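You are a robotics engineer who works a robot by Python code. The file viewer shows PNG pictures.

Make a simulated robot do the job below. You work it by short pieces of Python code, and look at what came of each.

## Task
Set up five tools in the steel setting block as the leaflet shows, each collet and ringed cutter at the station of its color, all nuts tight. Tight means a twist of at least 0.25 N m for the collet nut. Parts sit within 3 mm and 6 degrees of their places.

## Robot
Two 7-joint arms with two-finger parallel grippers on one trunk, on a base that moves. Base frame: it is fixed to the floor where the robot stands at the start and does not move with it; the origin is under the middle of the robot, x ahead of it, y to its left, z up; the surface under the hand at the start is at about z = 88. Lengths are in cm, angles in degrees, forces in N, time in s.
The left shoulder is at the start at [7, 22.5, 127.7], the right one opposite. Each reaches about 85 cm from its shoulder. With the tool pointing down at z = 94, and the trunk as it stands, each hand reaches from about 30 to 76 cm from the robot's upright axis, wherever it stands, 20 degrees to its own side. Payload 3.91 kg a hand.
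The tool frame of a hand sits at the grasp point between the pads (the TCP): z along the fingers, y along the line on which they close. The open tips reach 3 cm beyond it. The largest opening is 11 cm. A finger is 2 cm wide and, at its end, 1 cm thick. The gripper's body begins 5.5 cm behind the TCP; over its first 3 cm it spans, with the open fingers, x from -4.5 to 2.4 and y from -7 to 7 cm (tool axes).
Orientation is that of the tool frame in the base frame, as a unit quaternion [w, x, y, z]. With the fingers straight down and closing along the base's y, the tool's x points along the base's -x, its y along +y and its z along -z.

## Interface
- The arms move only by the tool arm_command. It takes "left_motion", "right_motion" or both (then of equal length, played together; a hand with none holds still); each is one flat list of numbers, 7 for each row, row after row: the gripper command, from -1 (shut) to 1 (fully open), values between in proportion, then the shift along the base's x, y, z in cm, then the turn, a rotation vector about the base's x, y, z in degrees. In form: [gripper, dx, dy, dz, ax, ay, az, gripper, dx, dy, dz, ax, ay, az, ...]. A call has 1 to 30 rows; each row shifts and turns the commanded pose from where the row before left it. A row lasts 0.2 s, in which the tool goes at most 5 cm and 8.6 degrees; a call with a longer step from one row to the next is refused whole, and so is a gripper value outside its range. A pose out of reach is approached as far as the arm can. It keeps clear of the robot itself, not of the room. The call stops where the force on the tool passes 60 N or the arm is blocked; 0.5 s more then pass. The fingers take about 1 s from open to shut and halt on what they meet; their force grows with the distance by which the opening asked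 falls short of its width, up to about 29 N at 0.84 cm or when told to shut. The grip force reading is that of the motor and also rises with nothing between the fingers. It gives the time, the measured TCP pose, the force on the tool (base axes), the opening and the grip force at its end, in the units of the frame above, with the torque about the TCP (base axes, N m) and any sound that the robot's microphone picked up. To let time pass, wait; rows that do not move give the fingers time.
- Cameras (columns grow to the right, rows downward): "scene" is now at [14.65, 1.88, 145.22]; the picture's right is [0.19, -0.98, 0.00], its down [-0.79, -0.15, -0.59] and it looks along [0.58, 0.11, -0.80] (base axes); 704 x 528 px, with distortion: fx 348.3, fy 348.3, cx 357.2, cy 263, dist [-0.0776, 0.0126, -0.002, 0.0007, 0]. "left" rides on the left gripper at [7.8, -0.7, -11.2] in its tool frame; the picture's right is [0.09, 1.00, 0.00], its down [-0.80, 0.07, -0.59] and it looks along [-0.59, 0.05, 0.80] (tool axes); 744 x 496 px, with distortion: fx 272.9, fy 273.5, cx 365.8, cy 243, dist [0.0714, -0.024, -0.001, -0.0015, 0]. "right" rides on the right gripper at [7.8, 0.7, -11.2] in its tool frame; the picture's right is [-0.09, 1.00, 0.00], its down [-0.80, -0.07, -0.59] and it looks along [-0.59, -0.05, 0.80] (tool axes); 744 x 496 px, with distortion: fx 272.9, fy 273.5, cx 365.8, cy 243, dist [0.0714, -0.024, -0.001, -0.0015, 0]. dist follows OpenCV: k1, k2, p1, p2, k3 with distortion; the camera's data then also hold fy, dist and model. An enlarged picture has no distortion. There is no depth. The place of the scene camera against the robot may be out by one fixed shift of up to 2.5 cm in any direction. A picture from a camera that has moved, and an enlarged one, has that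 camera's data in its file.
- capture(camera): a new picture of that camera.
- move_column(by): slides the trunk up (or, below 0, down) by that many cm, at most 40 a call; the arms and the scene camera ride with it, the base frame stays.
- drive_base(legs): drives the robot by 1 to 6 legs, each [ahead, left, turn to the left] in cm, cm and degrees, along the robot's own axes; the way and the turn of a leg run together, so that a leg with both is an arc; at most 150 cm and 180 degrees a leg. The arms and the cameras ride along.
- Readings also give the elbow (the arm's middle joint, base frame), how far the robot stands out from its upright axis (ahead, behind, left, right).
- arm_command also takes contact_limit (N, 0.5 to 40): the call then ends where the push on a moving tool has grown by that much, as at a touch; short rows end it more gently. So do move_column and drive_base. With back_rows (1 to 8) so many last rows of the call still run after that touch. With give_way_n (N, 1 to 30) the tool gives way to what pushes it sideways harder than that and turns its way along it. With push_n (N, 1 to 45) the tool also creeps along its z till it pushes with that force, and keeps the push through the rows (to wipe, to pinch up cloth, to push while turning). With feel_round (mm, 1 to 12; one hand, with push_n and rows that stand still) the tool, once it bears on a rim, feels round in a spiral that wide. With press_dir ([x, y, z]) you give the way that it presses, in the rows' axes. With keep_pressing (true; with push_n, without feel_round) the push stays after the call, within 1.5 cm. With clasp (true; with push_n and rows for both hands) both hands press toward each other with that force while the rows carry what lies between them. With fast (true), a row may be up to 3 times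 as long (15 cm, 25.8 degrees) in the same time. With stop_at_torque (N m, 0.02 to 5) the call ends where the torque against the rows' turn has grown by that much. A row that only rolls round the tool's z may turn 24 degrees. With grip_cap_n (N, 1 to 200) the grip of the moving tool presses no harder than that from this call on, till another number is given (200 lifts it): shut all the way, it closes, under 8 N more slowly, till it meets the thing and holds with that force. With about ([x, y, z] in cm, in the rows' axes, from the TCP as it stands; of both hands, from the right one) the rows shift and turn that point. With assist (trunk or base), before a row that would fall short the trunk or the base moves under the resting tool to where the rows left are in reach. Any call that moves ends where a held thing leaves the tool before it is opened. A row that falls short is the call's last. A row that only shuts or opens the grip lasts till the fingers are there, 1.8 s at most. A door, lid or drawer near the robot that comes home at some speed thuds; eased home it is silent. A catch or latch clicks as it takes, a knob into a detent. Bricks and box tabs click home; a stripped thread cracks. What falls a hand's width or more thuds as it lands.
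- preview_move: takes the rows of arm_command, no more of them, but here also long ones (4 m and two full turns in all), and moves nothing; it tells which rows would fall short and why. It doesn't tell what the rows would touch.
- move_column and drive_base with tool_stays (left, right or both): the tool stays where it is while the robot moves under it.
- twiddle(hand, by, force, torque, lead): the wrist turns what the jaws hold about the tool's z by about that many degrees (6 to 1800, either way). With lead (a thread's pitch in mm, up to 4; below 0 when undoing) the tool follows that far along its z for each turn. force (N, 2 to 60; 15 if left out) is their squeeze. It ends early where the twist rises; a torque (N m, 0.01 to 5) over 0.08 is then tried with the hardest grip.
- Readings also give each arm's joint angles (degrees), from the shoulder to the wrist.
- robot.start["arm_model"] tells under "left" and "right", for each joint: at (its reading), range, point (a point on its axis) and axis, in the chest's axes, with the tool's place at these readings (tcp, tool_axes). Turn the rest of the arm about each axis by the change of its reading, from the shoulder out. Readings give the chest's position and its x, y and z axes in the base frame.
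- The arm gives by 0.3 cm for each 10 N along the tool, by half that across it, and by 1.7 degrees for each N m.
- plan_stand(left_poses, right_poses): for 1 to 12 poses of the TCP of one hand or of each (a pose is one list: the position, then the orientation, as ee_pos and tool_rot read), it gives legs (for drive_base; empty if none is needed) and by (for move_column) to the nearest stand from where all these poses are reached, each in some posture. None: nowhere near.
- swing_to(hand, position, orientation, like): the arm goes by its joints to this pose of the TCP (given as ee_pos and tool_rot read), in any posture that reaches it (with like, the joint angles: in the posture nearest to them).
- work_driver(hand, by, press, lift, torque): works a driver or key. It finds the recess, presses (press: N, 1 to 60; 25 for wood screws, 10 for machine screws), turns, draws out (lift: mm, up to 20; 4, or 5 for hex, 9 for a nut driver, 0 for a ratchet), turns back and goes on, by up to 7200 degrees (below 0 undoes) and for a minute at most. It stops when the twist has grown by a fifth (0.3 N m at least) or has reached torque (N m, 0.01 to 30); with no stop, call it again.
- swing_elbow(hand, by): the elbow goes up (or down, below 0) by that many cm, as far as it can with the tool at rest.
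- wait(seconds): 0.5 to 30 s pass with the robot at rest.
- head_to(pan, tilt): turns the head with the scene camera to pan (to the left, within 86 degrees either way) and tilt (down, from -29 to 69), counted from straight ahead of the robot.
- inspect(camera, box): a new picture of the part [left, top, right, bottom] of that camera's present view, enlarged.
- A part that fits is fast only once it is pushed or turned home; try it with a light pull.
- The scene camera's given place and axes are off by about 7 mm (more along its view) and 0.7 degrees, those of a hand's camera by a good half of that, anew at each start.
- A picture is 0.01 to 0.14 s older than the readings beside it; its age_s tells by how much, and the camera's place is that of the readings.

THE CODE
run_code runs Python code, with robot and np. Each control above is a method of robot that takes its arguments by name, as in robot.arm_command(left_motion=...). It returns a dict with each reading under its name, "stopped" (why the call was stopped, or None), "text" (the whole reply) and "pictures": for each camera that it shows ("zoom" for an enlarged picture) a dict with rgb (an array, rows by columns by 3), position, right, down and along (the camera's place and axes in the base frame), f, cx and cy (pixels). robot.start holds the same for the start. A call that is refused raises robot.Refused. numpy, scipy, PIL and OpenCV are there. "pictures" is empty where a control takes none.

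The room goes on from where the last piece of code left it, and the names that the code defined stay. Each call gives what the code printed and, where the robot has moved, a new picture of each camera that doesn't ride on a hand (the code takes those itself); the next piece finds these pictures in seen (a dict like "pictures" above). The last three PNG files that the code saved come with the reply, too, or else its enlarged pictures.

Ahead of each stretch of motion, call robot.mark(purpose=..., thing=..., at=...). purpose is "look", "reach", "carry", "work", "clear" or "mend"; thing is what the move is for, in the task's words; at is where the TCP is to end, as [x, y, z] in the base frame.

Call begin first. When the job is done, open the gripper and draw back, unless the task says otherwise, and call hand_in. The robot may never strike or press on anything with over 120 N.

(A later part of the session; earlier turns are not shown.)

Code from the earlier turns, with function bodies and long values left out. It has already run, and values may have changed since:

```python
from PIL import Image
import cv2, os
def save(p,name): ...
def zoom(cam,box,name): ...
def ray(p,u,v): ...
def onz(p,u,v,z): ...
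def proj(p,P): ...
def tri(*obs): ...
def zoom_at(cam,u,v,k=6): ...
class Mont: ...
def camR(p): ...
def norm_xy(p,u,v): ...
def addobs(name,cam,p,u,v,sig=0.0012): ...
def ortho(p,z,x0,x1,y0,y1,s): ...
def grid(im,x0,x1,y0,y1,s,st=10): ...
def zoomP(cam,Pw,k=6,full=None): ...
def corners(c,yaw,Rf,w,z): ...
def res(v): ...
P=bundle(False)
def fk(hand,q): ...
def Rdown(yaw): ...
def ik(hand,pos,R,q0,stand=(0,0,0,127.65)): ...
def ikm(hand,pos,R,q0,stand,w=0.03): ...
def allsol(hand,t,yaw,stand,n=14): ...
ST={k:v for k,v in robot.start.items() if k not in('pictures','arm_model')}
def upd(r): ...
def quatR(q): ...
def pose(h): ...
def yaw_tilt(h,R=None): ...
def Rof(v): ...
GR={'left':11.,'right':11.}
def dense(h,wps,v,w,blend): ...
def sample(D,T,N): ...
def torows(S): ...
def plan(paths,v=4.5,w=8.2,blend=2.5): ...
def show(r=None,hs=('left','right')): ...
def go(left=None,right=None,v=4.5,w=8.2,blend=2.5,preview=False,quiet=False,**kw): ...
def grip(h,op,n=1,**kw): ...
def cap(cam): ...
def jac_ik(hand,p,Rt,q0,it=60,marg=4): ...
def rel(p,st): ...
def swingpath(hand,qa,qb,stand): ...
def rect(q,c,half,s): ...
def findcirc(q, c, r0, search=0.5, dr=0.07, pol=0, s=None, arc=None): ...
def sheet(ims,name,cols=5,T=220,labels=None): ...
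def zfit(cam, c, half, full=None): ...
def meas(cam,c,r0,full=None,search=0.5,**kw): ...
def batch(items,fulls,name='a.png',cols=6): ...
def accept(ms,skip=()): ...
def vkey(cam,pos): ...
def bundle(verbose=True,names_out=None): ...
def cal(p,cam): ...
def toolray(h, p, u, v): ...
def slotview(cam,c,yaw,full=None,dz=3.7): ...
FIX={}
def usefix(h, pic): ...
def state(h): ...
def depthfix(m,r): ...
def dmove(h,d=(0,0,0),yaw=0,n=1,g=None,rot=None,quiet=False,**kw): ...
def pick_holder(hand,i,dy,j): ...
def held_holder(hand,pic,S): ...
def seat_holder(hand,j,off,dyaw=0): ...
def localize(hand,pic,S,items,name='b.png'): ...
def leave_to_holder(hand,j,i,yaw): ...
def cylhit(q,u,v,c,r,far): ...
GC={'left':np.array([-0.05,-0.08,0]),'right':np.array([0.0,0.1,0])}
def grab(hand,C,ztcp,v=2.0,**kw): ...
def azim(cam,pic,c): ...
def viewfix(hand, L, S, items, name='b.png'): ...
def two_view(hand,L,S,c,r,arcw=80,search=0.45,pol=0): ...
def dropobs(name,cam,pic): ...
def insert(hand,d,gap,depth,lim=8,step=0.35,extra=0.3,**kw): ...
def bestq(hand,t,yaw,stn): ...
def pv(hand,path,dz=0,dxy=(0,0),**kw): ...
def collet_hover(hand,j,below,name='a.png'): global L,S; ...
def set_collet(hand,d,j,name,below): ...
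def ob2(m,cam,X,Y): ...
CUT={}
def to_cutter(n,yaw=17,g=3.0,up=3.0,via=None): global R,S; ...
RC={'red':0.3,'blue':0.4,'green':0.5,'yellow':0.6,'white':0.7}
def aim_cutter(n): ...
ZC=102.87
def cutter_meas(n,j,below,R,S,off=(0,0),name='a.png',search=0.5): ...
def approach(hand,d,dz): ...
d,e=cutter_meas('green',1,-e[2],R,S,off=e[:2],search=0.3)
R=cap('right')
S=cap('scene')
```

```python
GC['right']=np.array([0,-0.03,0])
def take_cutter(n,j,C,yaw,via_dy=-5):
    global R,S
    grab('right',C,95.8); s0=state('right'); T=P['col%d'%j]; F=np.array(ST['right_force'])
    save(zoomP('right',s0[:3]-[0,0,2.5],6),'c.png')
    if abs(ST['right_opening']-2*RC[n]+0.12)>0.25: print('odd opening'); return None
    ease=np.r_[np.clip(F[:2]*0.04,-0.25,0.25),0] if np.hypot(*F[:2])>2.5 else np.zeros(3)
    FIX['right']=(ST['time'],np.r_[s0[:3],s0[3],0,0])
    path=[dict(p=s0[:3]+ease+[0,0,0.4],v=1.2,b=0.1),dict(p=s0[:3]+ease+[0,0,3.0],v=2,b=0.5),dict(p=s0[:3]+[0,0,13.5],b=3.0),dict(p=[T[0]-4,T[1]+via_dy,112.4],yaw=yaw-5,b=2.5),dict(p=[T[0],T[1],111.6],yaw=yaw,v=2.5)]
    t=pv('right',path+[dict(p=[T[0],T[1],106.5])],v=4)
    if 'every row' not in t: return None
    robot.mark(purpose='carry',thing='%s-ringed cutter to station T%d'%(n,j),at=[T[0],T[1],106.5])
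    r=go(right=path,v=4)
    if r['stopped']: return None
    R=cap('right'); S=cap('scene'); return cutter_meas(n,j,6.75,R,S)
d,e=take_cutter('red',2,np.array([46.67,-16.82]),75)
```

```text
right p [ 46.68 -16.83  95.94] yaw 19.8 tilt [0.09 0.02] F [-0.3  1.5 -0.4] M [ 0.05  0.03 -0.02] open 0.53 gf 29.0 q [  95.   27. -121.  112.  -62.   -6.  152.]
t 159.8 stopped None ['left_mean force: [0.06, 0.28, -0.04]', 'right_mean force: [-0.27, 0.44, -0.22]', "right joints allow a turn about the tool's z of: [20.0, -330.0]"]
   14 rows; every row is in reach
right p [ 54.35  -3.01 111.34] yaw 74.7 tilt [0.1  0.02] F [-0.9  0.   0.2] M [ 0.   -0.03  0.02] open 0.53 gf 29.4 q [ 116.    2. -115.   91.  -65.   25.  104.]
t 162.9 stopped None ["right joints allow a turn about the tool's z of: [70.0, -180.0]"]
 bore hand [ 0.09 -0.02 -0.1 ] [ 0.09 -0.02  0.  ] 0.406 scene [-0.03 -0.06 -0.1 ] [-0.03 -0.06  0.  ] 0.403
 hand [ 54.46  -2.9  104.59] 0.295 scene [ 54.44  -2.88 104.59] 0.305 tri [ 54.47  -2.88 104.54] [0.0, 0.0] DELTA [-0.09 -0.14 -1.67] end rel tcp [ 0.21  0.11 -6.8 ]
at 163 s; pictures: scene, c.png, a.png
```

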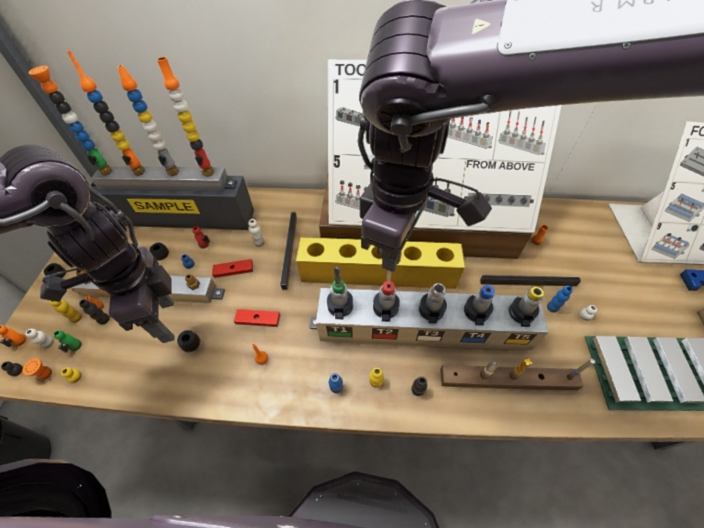

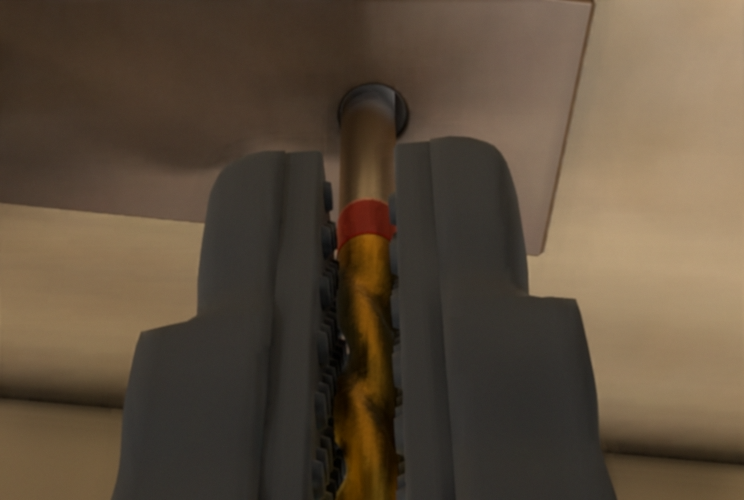

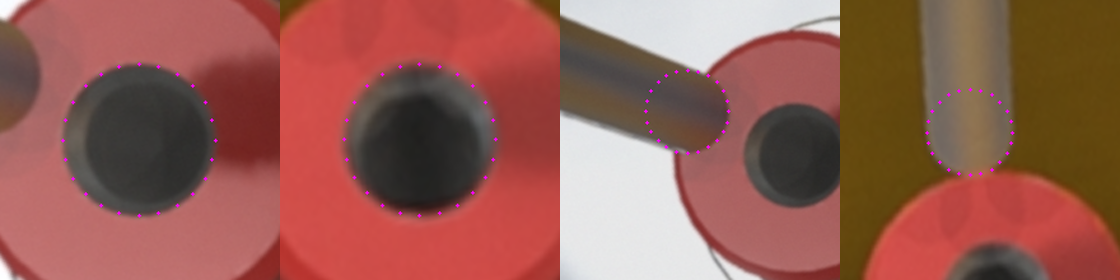

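```python
def set_cutter(n,j,d,e):
    global R,S
    approach('right',np.array(d)-[0.05,0,0],-d[2]-0.6)
    R=cap('right'); S=cap('scene'); d,e2=cutter_meas(n,j,-e[2],R,S,off=e[:2],search=0.3)
    if np.hypot(d[0],d[1])>0.3 or abs(e2[2]-e[2])>0.25: print('check'); return False,d,e2
    z0=state('right')[2]; r=insert('right',d,-d[2],3.15,lim=8,extra=0.4)
    save(zoomP('right',P['col%d'%j]+[0,0,1],6),'b.png'); save(zoomP('scene',P['col%d'%j]+[0,0,1],6),'c.png')
    return z0-state('right')[2]>-d[2]+2.8,d,e2
ok,d,e=set_cutter('red',2,d,e); print(ok)
```

```text
right p [ 54.28  -3.09 110.47] yaw 74.7 tilt [0.04 0.03] F [ 0.5 -0.9  0.7] M [-0.03 -0.03  0.  ] open 0.53 gf 28.7 q [ 115.    2. -115.   91.  -65.   24.  104.]
 bore hand [-0.08 -0.05 -0.1 ] [-0.08 -0.05  0.  ] 0.404 scene [-0.03  0.02 -0.1 ] [-0.    0.02  0.  ] 0.410
 hand [ 54.27  -3.2  103.67] 0.296 scene [ 54.14  -3.12 103.67] 0.290 tri [ 54.3   -3.11 103.44] [0.01, 0.01] DELTA [ 0.09  0.09 -0.57] end rel tcp [-0.06 -0.07 -7.03]
right p [ 54.42  -3.08 106.63] yaw 74.7 tilt [ 0.05 -0.14] F [ 0.9 -2.1  6.7] M [-0.13 -0.04  0.01] open 0.53 gf 28.7 q [ 110.    1. -117.   90.  -63.   20.  104.]
stopped:  went down 3.84 of 3.72 []
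True
at 167 s; pictures: scene, a.png, b.png, c.png
```

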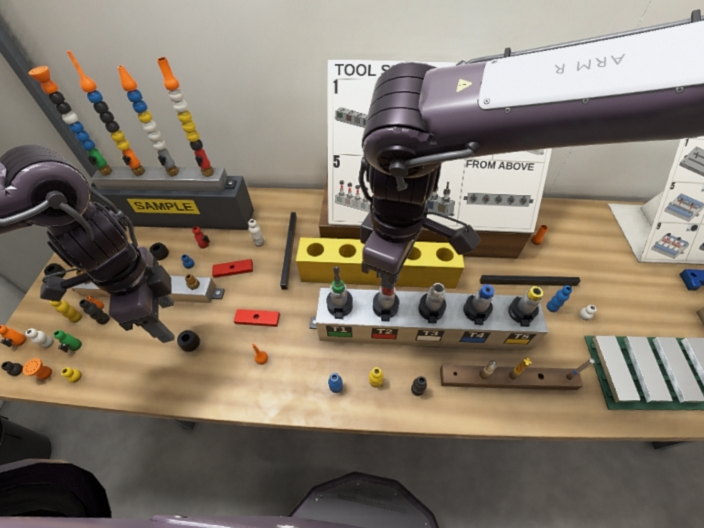

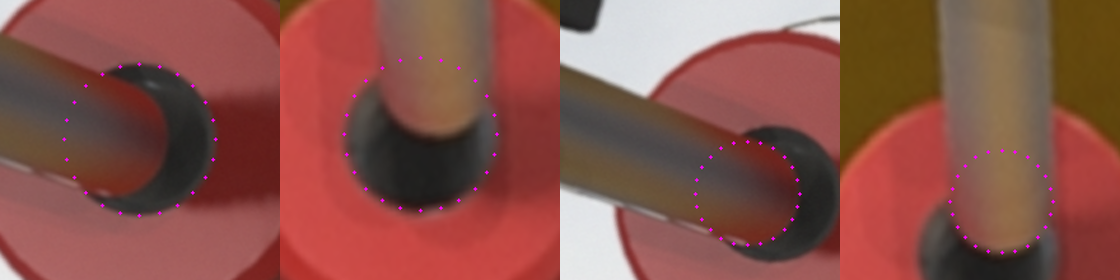

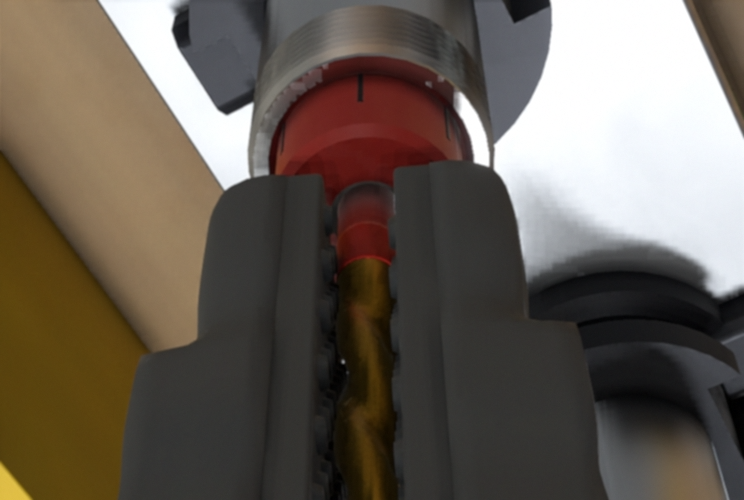

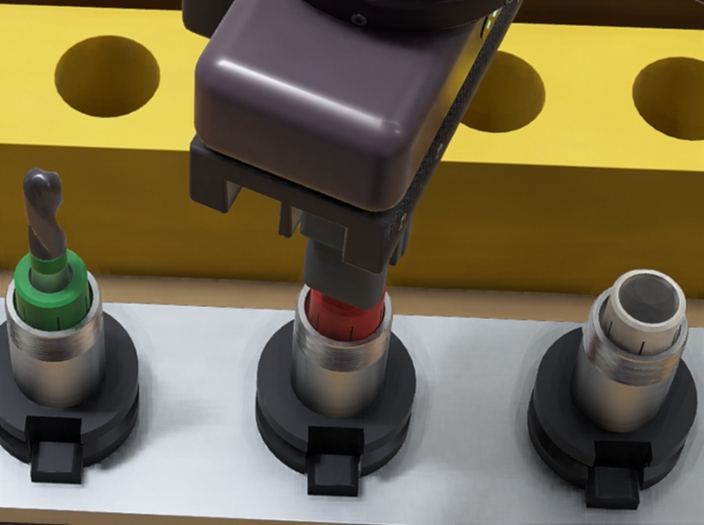

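```python
robot.mark(purpose='clear',thing='red-ringed cutter at T2',at=[54.4,-3.0,113.8])
grip('right',2.6)
zc=to_cutter('white',yaw=20,g=3.1,up=7.8,via=[dict(p=[49.0,-12,111.0],yaw=45,b=4)])
C=aim_cutter('white'); save(zoomP('scene',P['col2']+[0,0,1],5,S),'c.png')
```

```text
right p [ 54.34  -3.13 106.47] yaw 74.9 tilt [ 0.14 -0.18] F [ 0.6  0.  -0.4] M [ 0.01 -0.01  0.04] open 2.64 gf 0.0 q [ 110.    1. -117.   90.  -63.   20.  104.]
t 168.0 stopped None ['left_mean force: [0.16, 0.12, 0.16]', 'right_mean force: [-0.03, -0.48, 0.38]', "right joints allow a turn about the tool's z of: [70.0, -170.0]"]
   12 rows; every row is in reach
right p [ 47.3  -21.48 101.25] yaw 19.9 tilt [0.13 0.07] F [-0.2  0.3 -0.1] M [0.02 0.   0.03] open 3.11 gf 0.1 q [ 104.   38. -121.  119.  -65.   -1.  149.]
t 170.8 stopped None ["right joints allow a turn about the tool's z of: [20.0, -330.0]"]
tip 371.5 351.2
ring 373.6 237.1
foot 375.7 168.1
foot [ 47.22 -21.67  90.63] 0.7970041449907515 ring [ 47.43 -21.61  93.15] 0.7103892151452863 prior [ 47.38 -21.61  90.64]
at 171 s; pictures: scene, a.png, b.png, c.png
```

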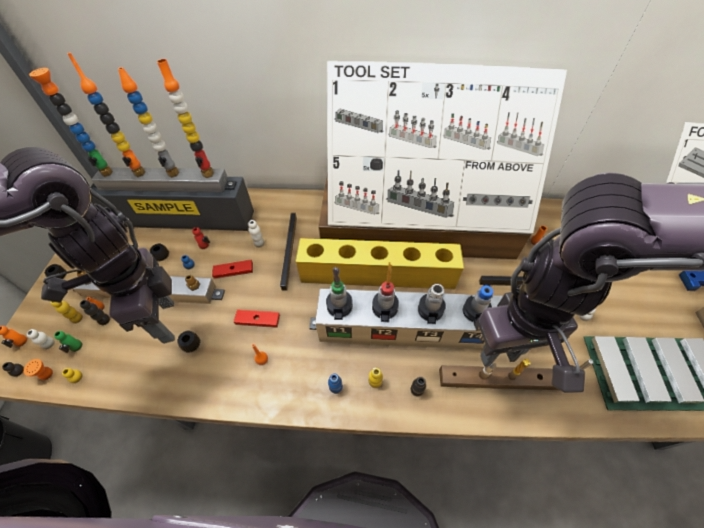

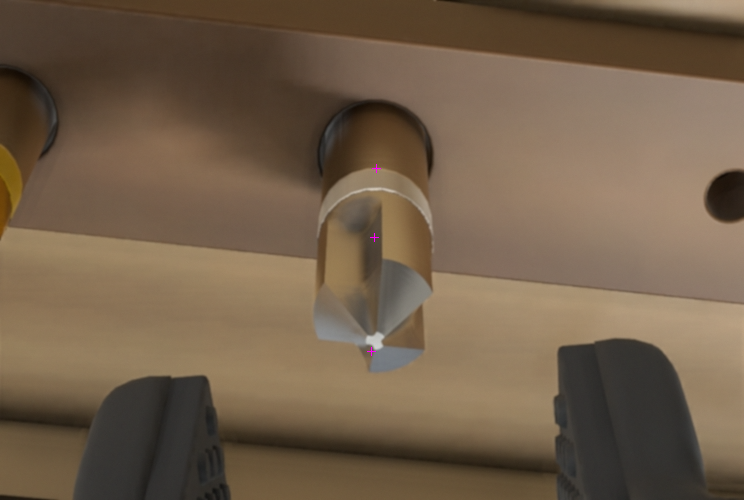

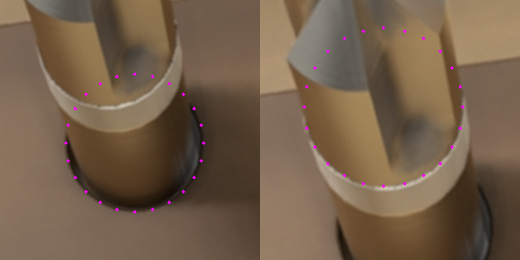

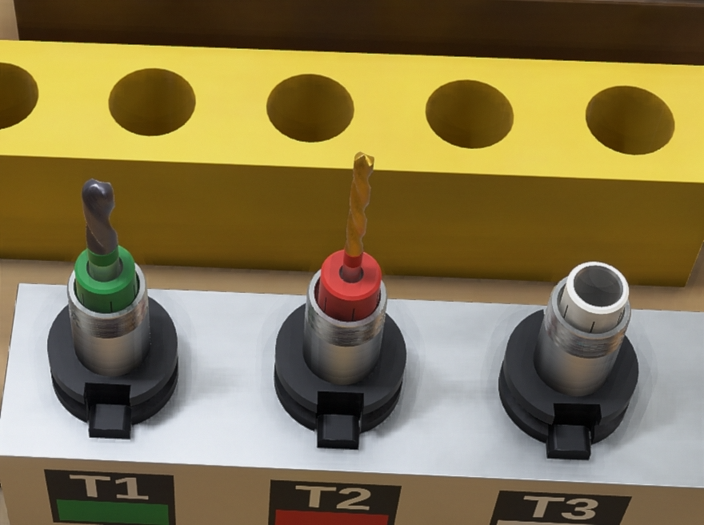

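```python
d,e=take_cutter('white',3,np.array([47.32,-21.63]),65,via_dy=-4)
```

```text
right p [ 47.39 -21.61  95.9 ] yaw 19.9 tilt [0.12 0.11] F [ 0.  -0.3 -0.1] M [-0.02  0.    0.01] open 1.25 gf 28.7 q [  95.   36. -122.  114.  -61.   -7.  145.]
t 172.9 stopped None ['left_mean force: [-0.04, -0.24, 0.2]', 'right_mean force: [0.11, 0.0, -0.18]', "right joints allow a turn about the tool's z of: [30.0, -320.0]"]
   13 rows; every row is in reach
right p [ 55.55 -11.02 111.69] yaw 65.2 tilt [-0.09  0.05] F [-0.5 -0.5 -0.6] M [ 0.    0.   -0.01] open 1.28 gf 28.8 q [ 115.   16. -114.   98.  -70.   21.  106.]
t 175.7 stopped None ["right joints allow a turn about the tool's z of: [70.0, -300.0]"]
 bore hand [-0.35 -0.36 -0.1 ] [-0.25 -0.24  0.  ] 0.840 scene [-0.01 -0.02 -0.1 ] [-0.01 -0.02  0.  ] 0.801
 hand [ 55.58 -11.09 104.94] 0.687 scene [ 55.34 -11.12 104.94] 0.696 tri [ 55.54 -11.1  104.78] [0.09, 0.09] DELTA [-0.08  0.12 -1.91] end rel tcp [-0.26 -0.32 -6.91]
at 176 s; pictures: scene, c.png, a.png
```

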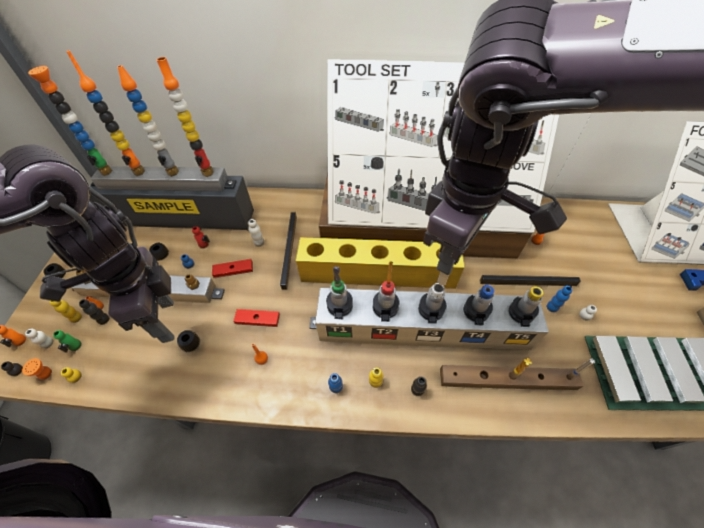

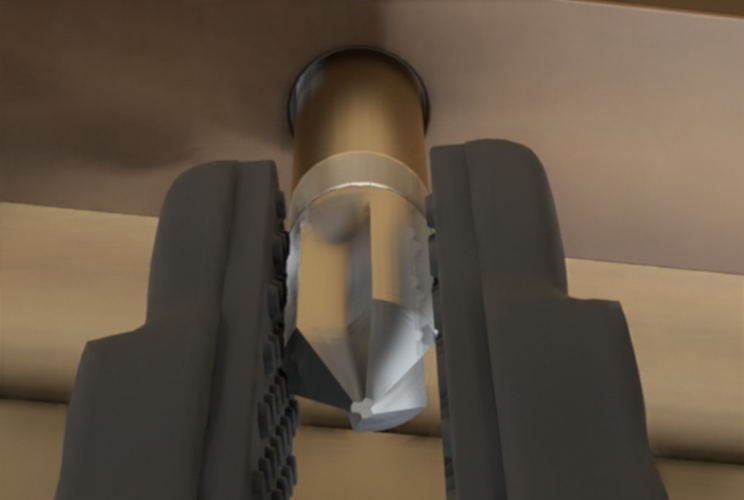

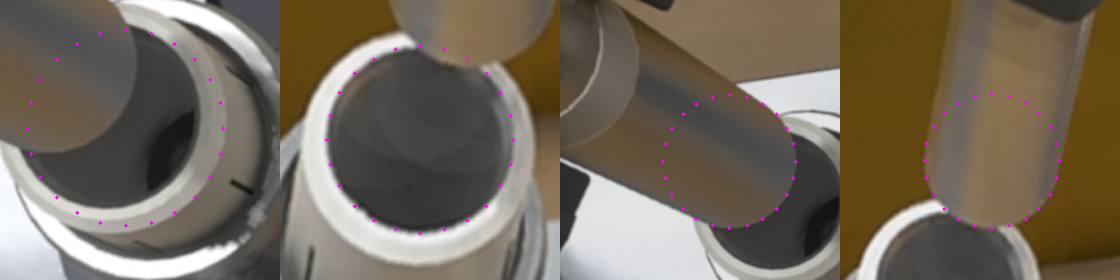

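```python
def cutter_meas(n,j,below,R,S,off=(0,0),name='a.png',search=0.5):
    c=np.r_[P['col%d'%j][:2],ZC]; rb=RC[n]+0.106; s0=state('right'); gap=s0[2]-below-ZC
    azh,azs=azim('right',R,c),azim('scene',S,c); pol=1 if n in('white','yellow') else 0
    a2=meas('right',c,rb,R,search=0.35,dr=0.02,arc=(azh,130 if gap>1.4 else 110),pol=pol); b2=meas('scene',c,rb,S,search=0.25,dr=0.02,arc=(azs,150 if gap>1.2 else 110),pol=pol)
    print(' bore hand',a2['C']-c,'%.3f'%a2['r'],'scene',b2['C']-c,'%.3f'%b2['r'])
    dh=(a2['C']-c)*[1,1,0]; ds=(b2['C']-c)*[1,1,0]
    e=s0[:3]+[off[0],off[1],-below]
    mh=meas('right',e,RC[n],R,search=search,dr=0.02,arc=(azim('right',R,e),85)); ms=meas('scene',e,RC[n],S,search=search,dr=0.02,arc=(azim('scene',S,e),85))
    qa=cal(mh['z'],'right'); qa['position']=qa['position']-dh; qb=cal(ms['z'],'scene'); qb['position']=qb['position']-ds
    X,res=tri((qa,*mh['uv']),(qb,*ms['uv'])); d=c-X
    print(' hand',mh['C']-dh,'%.3f'%mh['r'],'scene',ms['C']-ds,'%.3f'%ms['r'],'tri',X,res,'DELTA',d,'end rel tcp',X+dh-s0[:3])
    sheet([a2['ov'],b2['ov'],mh['ov'],ms['ov']],name,4,280); return d,X+dh-s0[:3]
d,e=cutter_meas('white',3,6.8,R,S)
```

```text
bore hand [-0.13 -0.08  0.  ] 0.804 scene [-0.01 -0.02  0.  ] 0.801
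 hand [ 55.47 -11.23 104.89] 0.690 scene [ 55.37 -11.13 104.89] 0.694 tri [ 55.51 -11.16 104.69] [0.0, 0.0] DELTA [-0.05  0.18 -1.82] end rel tcp [-0.17 -0.22 -7.  ]
at 176 s; pictures: a.png
```

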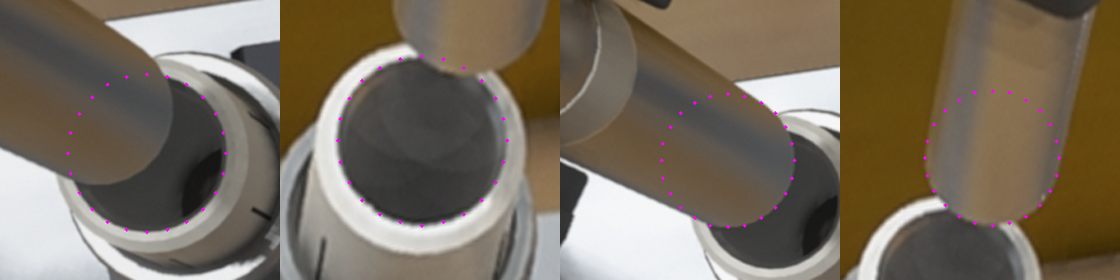

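```python
def set_cutter(n,j,d,e):
    global R,S
    approach('right',np.array(d),-d[2]-0.6)
    R=cap('right'); S=cap('scene'); d,e2=cutter_meas(n,j,-e[2],R,S,off=e[:2],search=0.35)
    if np.hypot(d[0],d[1])>0.3 or abs(e2[2]-e[2])>0.3: print('check'); return False,d,e2
    z0=state('right')[2]; r=insert('right',d,-d[2],3.15,lim=8,extra=0.4)
    save(zoomP('right',P['col%d'%j]+[0,0,1],6),'b.png'); save(zoomP('scene',P['col%d'%j]+[0,0,1],6),'c.png')
    return z0-state('right')[2]>-d[2]+2.8,d,e2
ok,d,e=set_cutter('white',3,d,e); print(ok)
```

```text
right p [ 55.39 -10.83 110.65] yaw 65.1 tilt [-0.09  0.05] F [-0.4 -0.2 -1.7] M [ 0.    0.03 -0.02] open 1.28 gf 29.9 q [ 114.   15. -115.   98.  -69.   20.  106.]
 bore hand [-0.    0.08  0.  ] 0.807 scene [-0.  0.  0.] 0.806
 hand [ 55.38 -11.01 103.65] 0.695 scene [ 54.93 -10.87 103.65] 0.793 tri [ 55.42 -10.88 103.09] [0.11, 0.11] DELTA [ 0.04 -0.1  -0.22] end rel tcp [ 0.02  0.03 -7.56]
check
False
at 177 s; pictures: scene, a.png
```

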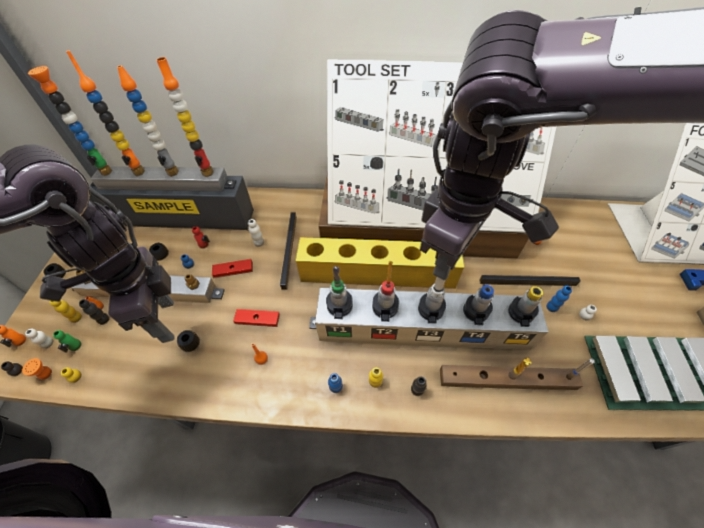

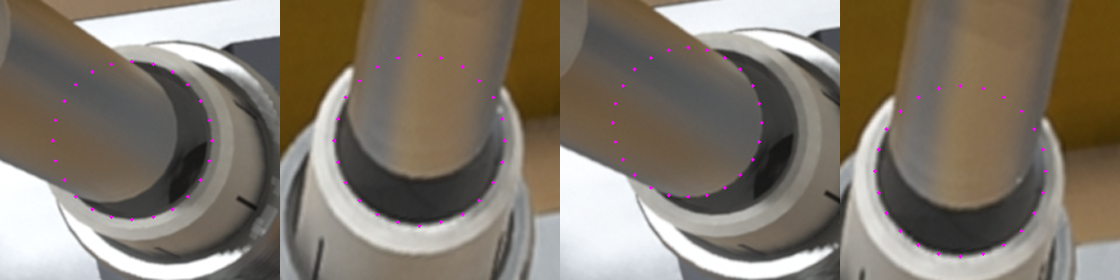

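```python
def cutter_meas(n,j,below,R,S,off=(0,0),name='a.png',search=0.5):
    c=np.r_[P['col%d'%j][:2],ZC]; rb=RC[n]+0.106; s0=state('right'); gap=s0[2]-below-ZC
    azh,azs=azim('right',R,c),azim('scene',S,c); pol=1 if n in('white','yellow') else 0
    a2=meas('right',c,rb,R,search=0.35,dr=0.02,arc=(azh,130 if gap>1.4 else 110),pol=pol); b2=meas('scene',c,rb,S,search=0.25,dr=0.02,arc=(azs,150 if gap>1.2 else 110),pol=pol)
    print(' bore hand',a2['C']-c,'%.3f'%a2['r'],'scene',b2['C']-c,'%.3f'%b2['r'])
    dh=(a2['C']-c)*[1,1,0]; ds=(b2['C']-c)*[1,1,0]
    e=s0[:3]+[off[0],off[1],-below]; pe=-1 if gap<1.1 else 0
    mh=meas('right',e,RC[n],R,search=search,dr=0.02,arc=(azim('right',R,e),85 if pe==0 else 70),pol=pe); ms=meas('scene',e,RC[n],S,search=search,dr=0.02,arc=(azim('scene',S,e),85 if pe==0 else 70),pol=pe)
    qa=cal(mh['z'],'right'); qa['position']=qa['position']-dh; qb=cal(ms['z'],'scene'); qb['position']=qb['position']-ds
    X,res=tri((qa,*mh['uv']),(qb,*ms['uv'])); d=c-X
    print(' hand',mh['C']-dh,'%.3f'%mh['r'],'scene',ms['C']-ds,'%.3f'%ms['r'],'tri',X,res,'DELTA',d,'end rel tcp',X+dh-s0[:3])
    sheet([a2['ov'],b2['ov'],mh['ov'],ms['ov']],name,4,280); return d,X+dh-s0[:3]
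def finish_cutter(j,d):
    z0=state('right')[2]; r=insert('right',d,-d[2],3.15,lim=8,extra=0.4)
    save(zoomP('right',P['col%d'%j]+[0,0,1],6),'b.png'); save(zoomP('scene',P['col%d'%j]+[0,0,1],6),'c.png')
    return z0-state('right')[2]>-d[2]+2.8
d,e=cutter_meas('white',3,7.0,R,S,off=(-0.05,-0.1),search=0.35)
if np.hypot(*d[:2])<0.2 and abs(e[2]+7)<0.25: print(finish_cutter(3,d))
```

```text
bore hand [-0.    0.08  0.  ] 0.807 scene [-0.  0.  0.] 0.805
 hand [ 55.38 -11.01 103.65] 0.695 scene [ 55.27 -10.9  103.65] 0.694 tri [ 55.43 -10.93 103.43] [0.0, 0.0] DELTA [ 0.03 -0.05 -0.56] end rel tcp [ 0.04 -0.02 -7.22]
right p [ 55.48 -11.09 106.89] yaw 65.1 tilt [-0.13  0.03] F [ 0.3  1.1 -0.7] M [-0.01 -0.03 -0.01] open 1.28 gf 28.9 q [ 110.   14. -117.   97.  -66.   16.  106.]
stopped: stopped in row 13 (right hand): the forc went down 3.76 of 3.71 []
True
at 180 s; pictures: scene, a.png, b.png, c.png
```

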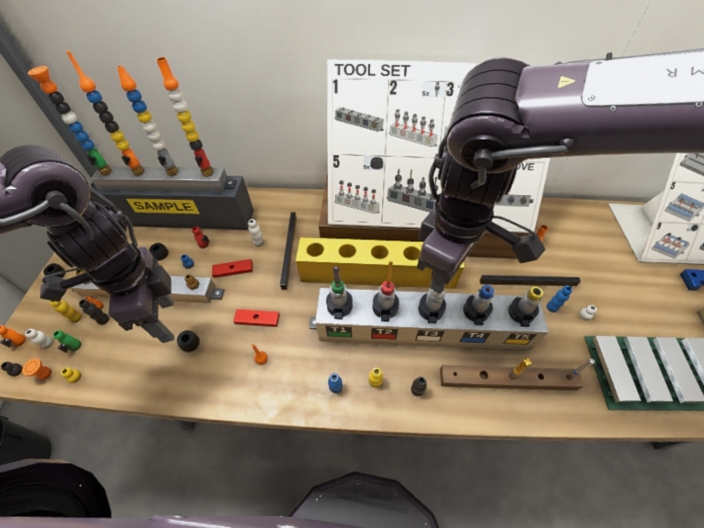

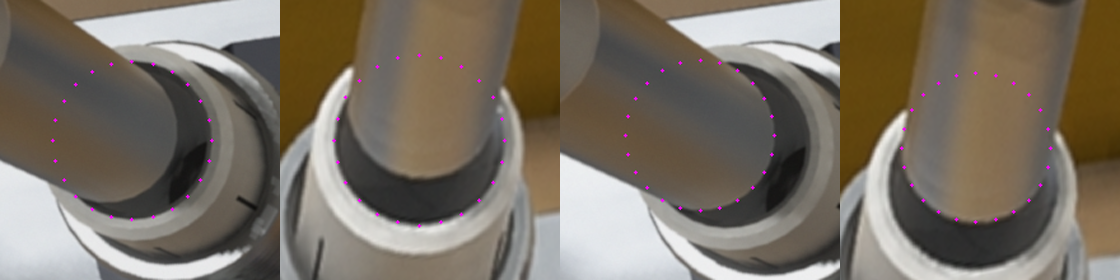

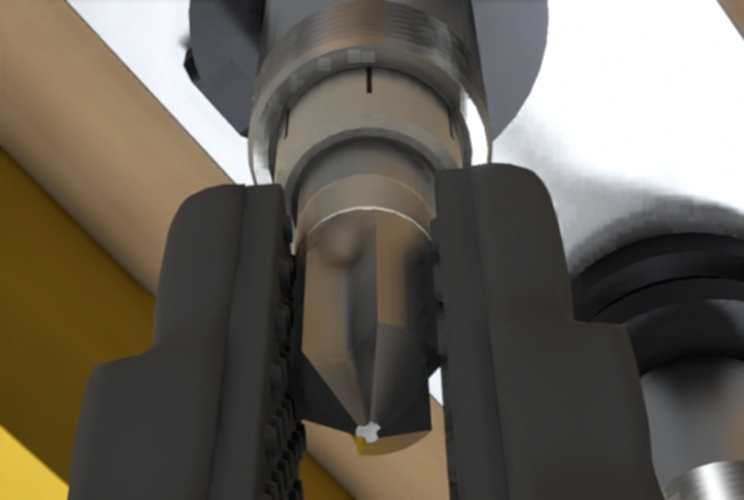

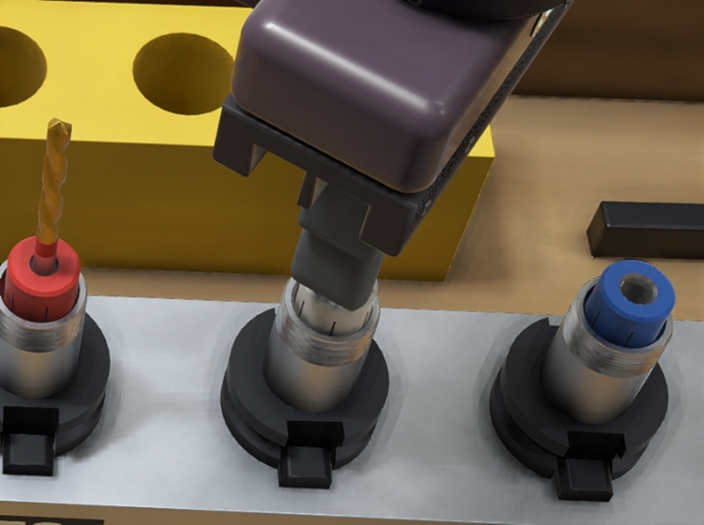

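```python
robot.mark(purpose='clear',thing='white-ringed cutter at T3',at=[55.5,-11.0,112])
grip('right',3.0)
zc=to_cutter('yellow',yaw=20,g=3.0,up=5.5,via=[dict(p=[50.5,-20,110.0],yaw=40,b=4)])
C=aim_cutter('yellow'); save(zoomP('scene',P['col2']+[0,-4,1],5,S),'c.png')
```

```text
right p [ 55.34 -10.89 106.75] yaw 65.1 tilt [-0.09  0.05] F [ 0.1 -0.2  0.2] M [ 0.02 -0.02  0.02] open 2.99 gf 0.1 q [ 110.   14. -117.   97.  -66.   16.  106.]
t 181.0 stopped None ['left_mean force: [-0.1, -0.19, -0.07]', 'right_mean force: [0.13, 0.07, 0.18]', "right joints allow a turn about the tool's z of: [70.0, -290.0]"]
   10 rows; every row is in reach
right p [ 48.4  -26.45 101.68] yaw 20.0 tilt [0.05 0.01] F [ 0.4 -0.8 -0.1] M [ 0.   -0.01  0.  ] open 2.99 gf 0.0 q [ 106.   47. -122.  119.  -66.   -1.  139.]
t 183.2 stopped None ["right joints allow a turn about the tool's z of: [30.0, -310.0]"]
tip 371.7 371.4
ring 372.2 219.7
foot 371.8 153.7
foot [ 48.07 -26.63  90.63] 0.7028949018267987 ring [ 48.26 -26.57  93.15] 0.6101922471631243 prior [ 48.08 -26.53  90.68]
at 183 s; pictures: scene, a.png, b.png, c.png
```

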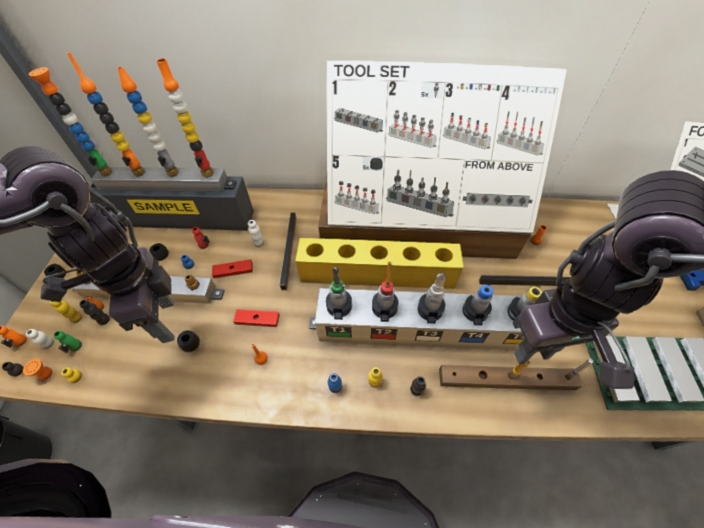

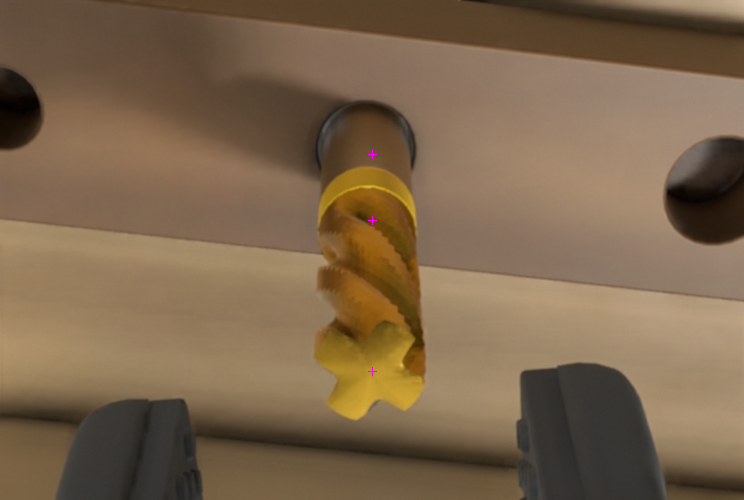

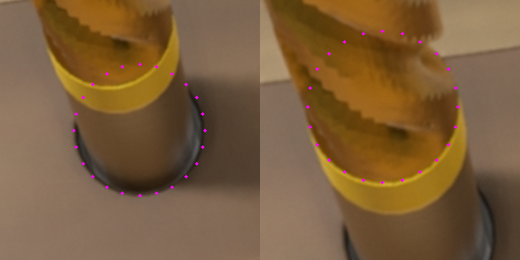

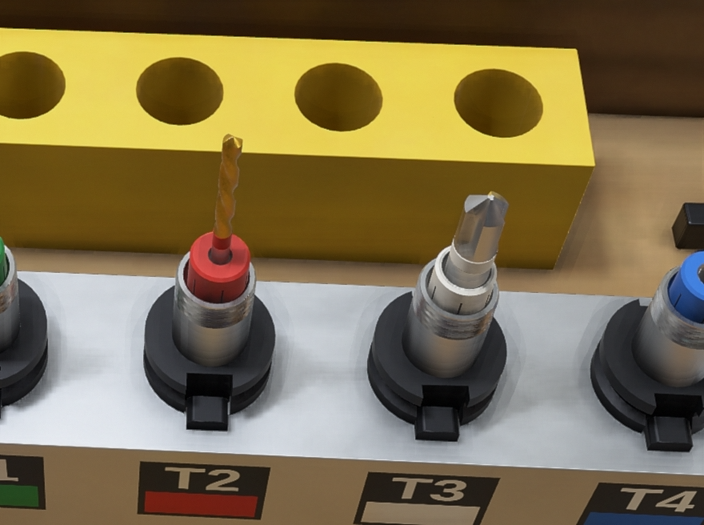

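```python
d,e=take_cutter('yellow',5,np.array([48.18,-26.59]),40,via_dy=0)
```

```text
right p [ 48.1  -26.67  95.86] yaw 20.1 tilt [0.08 0.06] F [-0.8  3.5  1.3] M [ 0.16  0.08 -0.01] open 1.09 gf 28.9 q [  97.   45. -124.  114.  -61.   -7.  136.]
t 185.9 stopped None ['left_mean force: [0.09, -0.06, 0.2]', 'right_mean force: [-0.36, 1.0, -0.04]', "right joints allow a turn about the tool's z of: [40.0, -310.0]"]
   10 rows; every row is in reach
right p [ 51.39 -26.99 111.26] yaw 29.1 tilt [0.08 0.07] F [-0.5 -0.5  0. ] M [-0.01 -0.03 -0.01] open 0.0 gf 23.1 q [ 117.   47. -117.  117.  -76.   13.  128.]
t 187.8 stopped stopped in row 8 (right hand): the held thing left the tool; the commanded pose is now the measured one ["right joints allow a turn about the tool's z of: [40.0, -300.0]", 'stopped in row 8 (right hand): the held thing left the tool; the commanded pose is now the measured one']
Traceback (most recent call last):
  File "code94", line 2, in <module>
    d,e=take_cutter('yellow',5,np.array([48.18,-26.59]),40,via_dy=0)
    ^^^
TypeError: cannot unpack non-iterable NoneType object
at 188 s; pictures: scene, c.png
```

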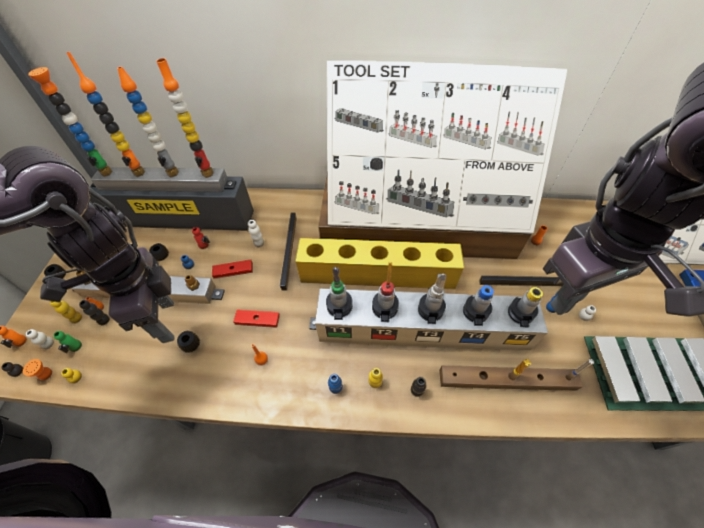

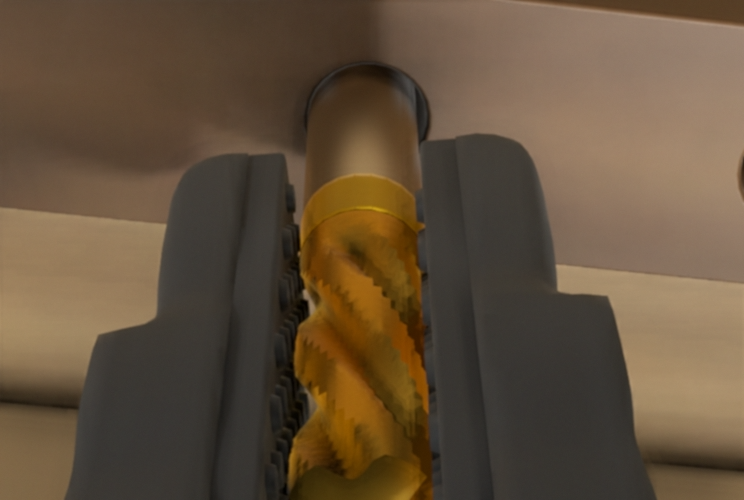

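```python
print(ST['text'][-600:])
GR['right']=0.0
R=cap('right'); S=cap('scene'); save(R,'c.png')
def marks(cam,full,pts,c,half,name):
    z=zfit(cam,c,half,full); q=cal(z,cam); im=np.ascontiguousarray(z['rgb']).copy()
    for p in pts:
        u,v=proj(q,p)[0]; cv2.drawMarker(im,(int(round(u)),int(round(v))),(255,0,255),cv2.MARKER_CROSS,9,1)
    Image.fromarray(im).save(name); return z
pts_=[CUT[n][k] for n in ('yellow','blue') for k in ('tip','foot')]+[CUT[n]['foot'] for n in ('red','white','green')]
za=marks('scene',S,pts_,CUT['yellow']['ring']+[0,-2,0],3,'a.png'); zb=marks('right',R,pts_,CUT['yellow']['ring'],4,'b.png')
```

```text
.03, -0.01]
right_opening: 0.0
right_finger_force: 23.1
right_joint angles: [117.1, 46.8, -117.2, 116.6, -75.7, 13.3, 128.1]
right_elbow: [35.77, -50.47, 143.78]
right joints allow a turn about the tool's z of: [40.0, -300.0]
trunk travel left (down, up): [-84.4, 9.6]
robot x, y, heading: [8.77, -7.29, 0.1]
stands out: [47.6, 26.5, 59.1, 50.5]
chest position: [9.18, -7.4, 134.94]
chest axes: [[1.0, 0.0001, -0.0022], [-0.0001, 1.0, -0.0003], [0.0022, 0.0003, 1.0]]
head pan, tilt: [11.0, 53.3]
stopped in row 8 (right hand): the held thing left the tool; the commanded pose is now the measured one
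at 188 s; pictures: c.png, a.png, b.png
```

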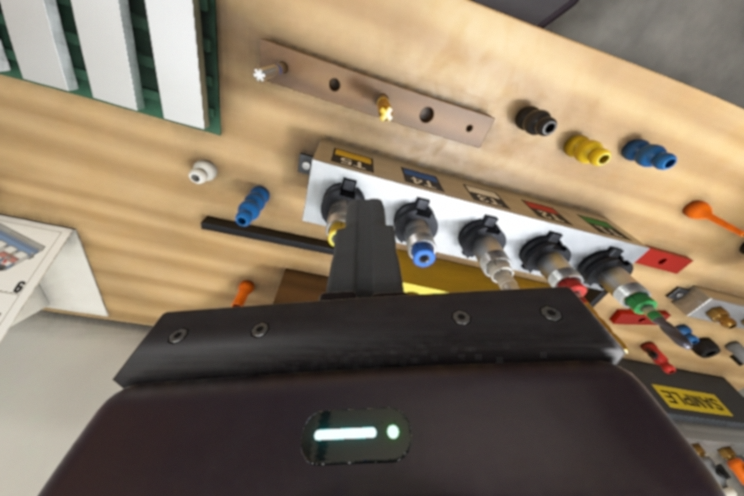

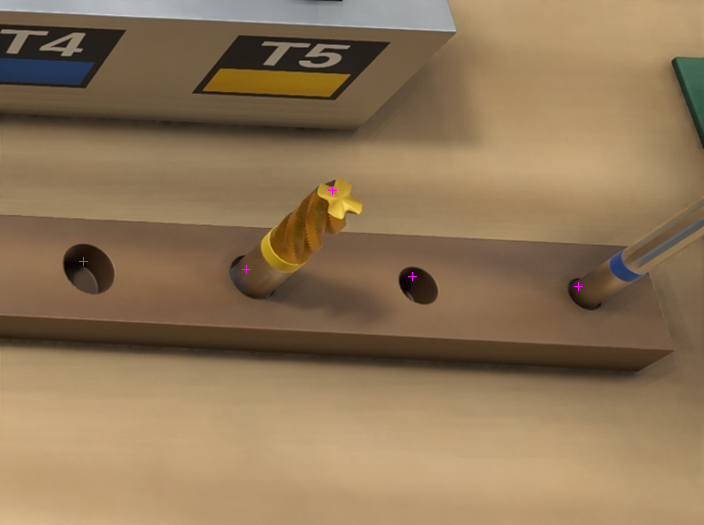

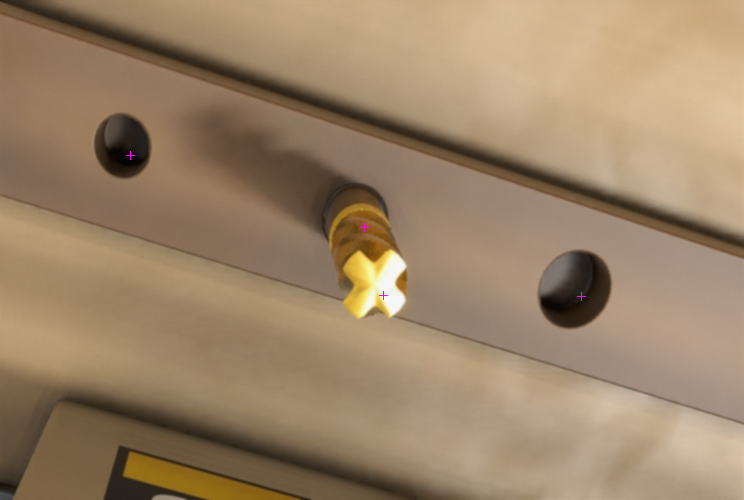

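```python
c=CUT['yellow']['tip']
robot.mark(purpose='mend',thing='yellow-ringed cutter',at=[c[0],c[1],95.6])
go(right=[dict(p=[c[0]+0.3,c[1],105.0],yaw=20,g=3.0,b=2),dict(p=[c[0],c[1],101.7])],v=3)
R=cap('right'); S=cap('scene'); C=aim_cutter('yellow'); save(zoomP('right',CUT['yellow']['ring']+[0,0,2],5,R),'a.png')
```

```text
right p [ 48.36 -26.78 101.56] yaw 20.4 tilt [-0.05  0.04] F [-0.3 -0.3  0.4] M [0.   0.   0.01] open 3.03 gf 0.0 q [ 108.   46. -126.  119.  -64.    0.  139.]
t 189.3 stopped None ["right joints allow a turn about the tool's z of: [30.0, -310.0]"]
foot [ 48.05 -26.64  90.63] 0.6960575397986823 ring [ 48.21 -26.61  93.15] 0.6087847159204565 prior [ 48.08 -26.53  90.68]
at 189 s; pictures: scene, b.png, a.png
```

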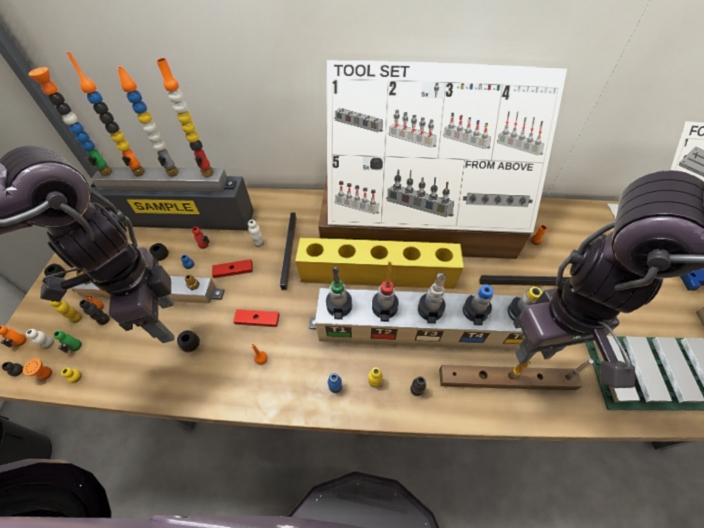

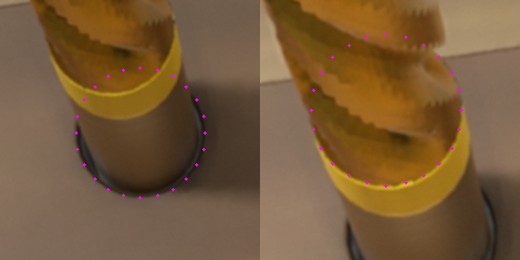

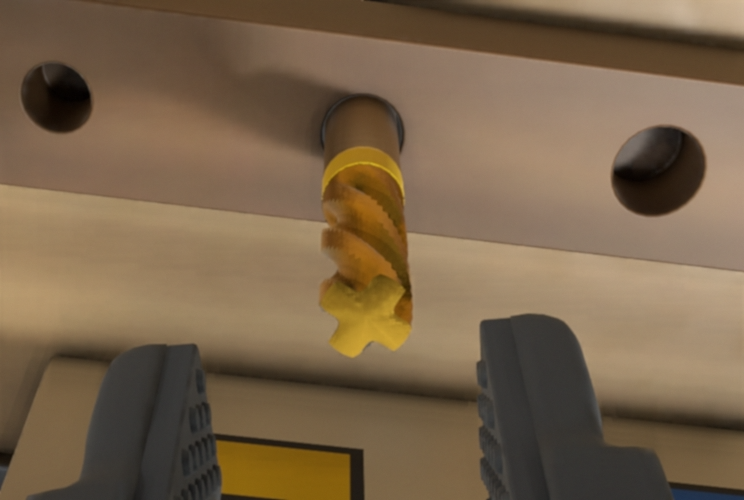

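```python
grab('right',np.array([48.14,-26.61]),95.5)
F=np.array(ST['right_force']); ease=np.clip(F[:2]*0.04,-0.25,0.25) if np.hypot(*F[:2])>2.5 else np.zeros(2)
robot.mark(purpose='carry',thing='yellow-ringed cutter to station T5',at=[57.8,-26.8,106.3])
r=upd(robot.arm_command(right_motion=[-1,float(ease[0]),float(ease[1]),0.3,0,0,0]+[-1,0,0,0.5,0,0,0]*5,contact_limit=10)); show(r,['right'])
save(zoomP('right',state('right')[:3]-[0,0,3],5),'a.png')
```

```text
right p [ 48.13 -26.44  95.47] yaw 20.0 tilt [-0.01  0.05] F [ 1.5 -2.4 -0.2] M [-0.15 -0.04  0.  ] open 1.09 gf 28.9 q [  95.   44. -123.  113.  -62.   -8.  136.]
t 191.4 stopped None ['left_mean force: [-0.19, 0.11, 0.18]', 'right_mean force: [0.01, -1.04, -0.13]', "right joints allow a turn about the tool's z of: [40.0, -310.0]"]
right p [ 48.3  -26.48  98.22] yaw 20.0 tilt [0.03 0.1 ] F [-0.2  0.1 -0.6] M [ 0.02 -0.03  0.01] open 1.08 gf 28.7 q [  98.   46. -121.  116.  -65.   -5.  137.]
t 193.1 stopped None ["right joints allow a turn about the tool's z of: [40.0, -310.0]"]
at 193 s; pictures: scene, a.png
```

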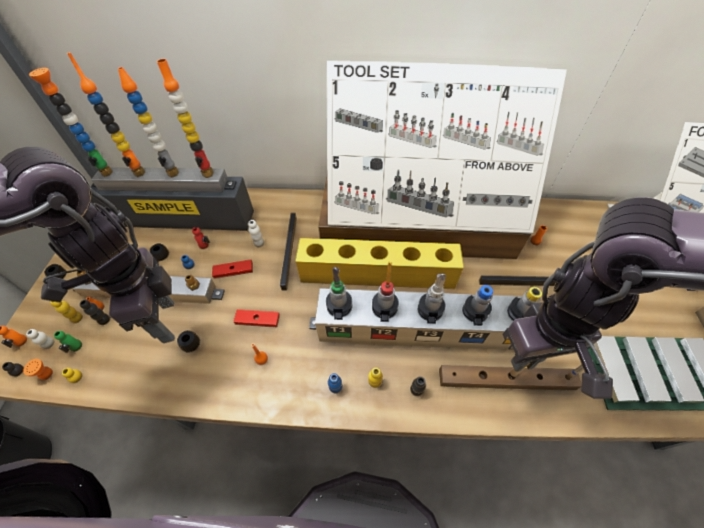

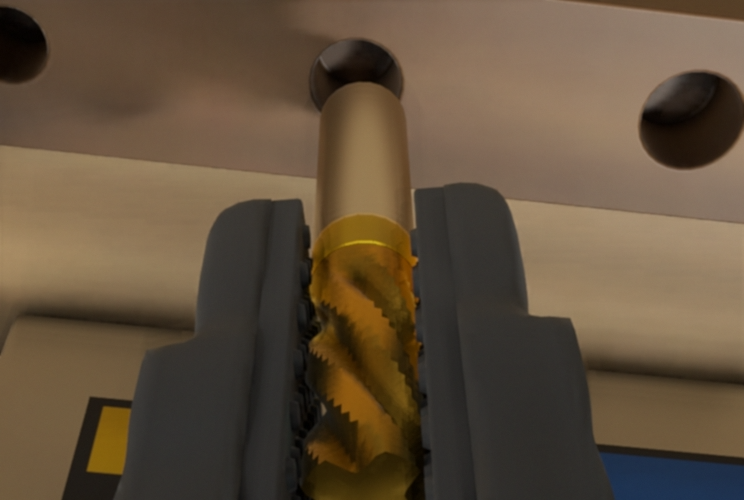

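```python
s0=state('right'); T=P['col5']
path=[dict(p=s0[:3]+[0.3,0,11.5],b=3.0),dict(p=[T[0]-4,T[1],112.3],yaw=35,b=2.5),dict(p=[T[0],T[1],111.3],yaw=40,v=2.5)]
r=go(right=path,v=3.5)
if not r['stopped']:
    R=cap('right'); S=cap('scene'); d,e=cutter_meas('yellow',5,6.55,R,S)
```

```text
right p [ 57.85 -26.72 111.31] yaw 40.0 tilt [0.14 0.  ] F [ 0.6 -0.5 -1.8] M [ 0.03 -0.03 -0.01] open 1.08 gf 29.2 q [ 116.   39. -120.  102.  -73.   17.  110.]
t 195.1 stopped None ["right joints allow a turn about the tool's z of: [60.0, -290.0]"]
 bore hand [0.07 0.07 0.  ] 0.705 scene [0.01 0.   0.  ] 0.702
 hand [ 57.67 -26.92 104.76] 0.597 scene [ 57.76 -26.99 104.76] 0.599 tri [ 57.65 -26.94 104.88] [0.02, 0.02] DELTA [ 0.14  0.18 -2.01] end rel tcp [-0.13 -0.15 -6.43]
at 195 s; pictures: scene, a.png
```

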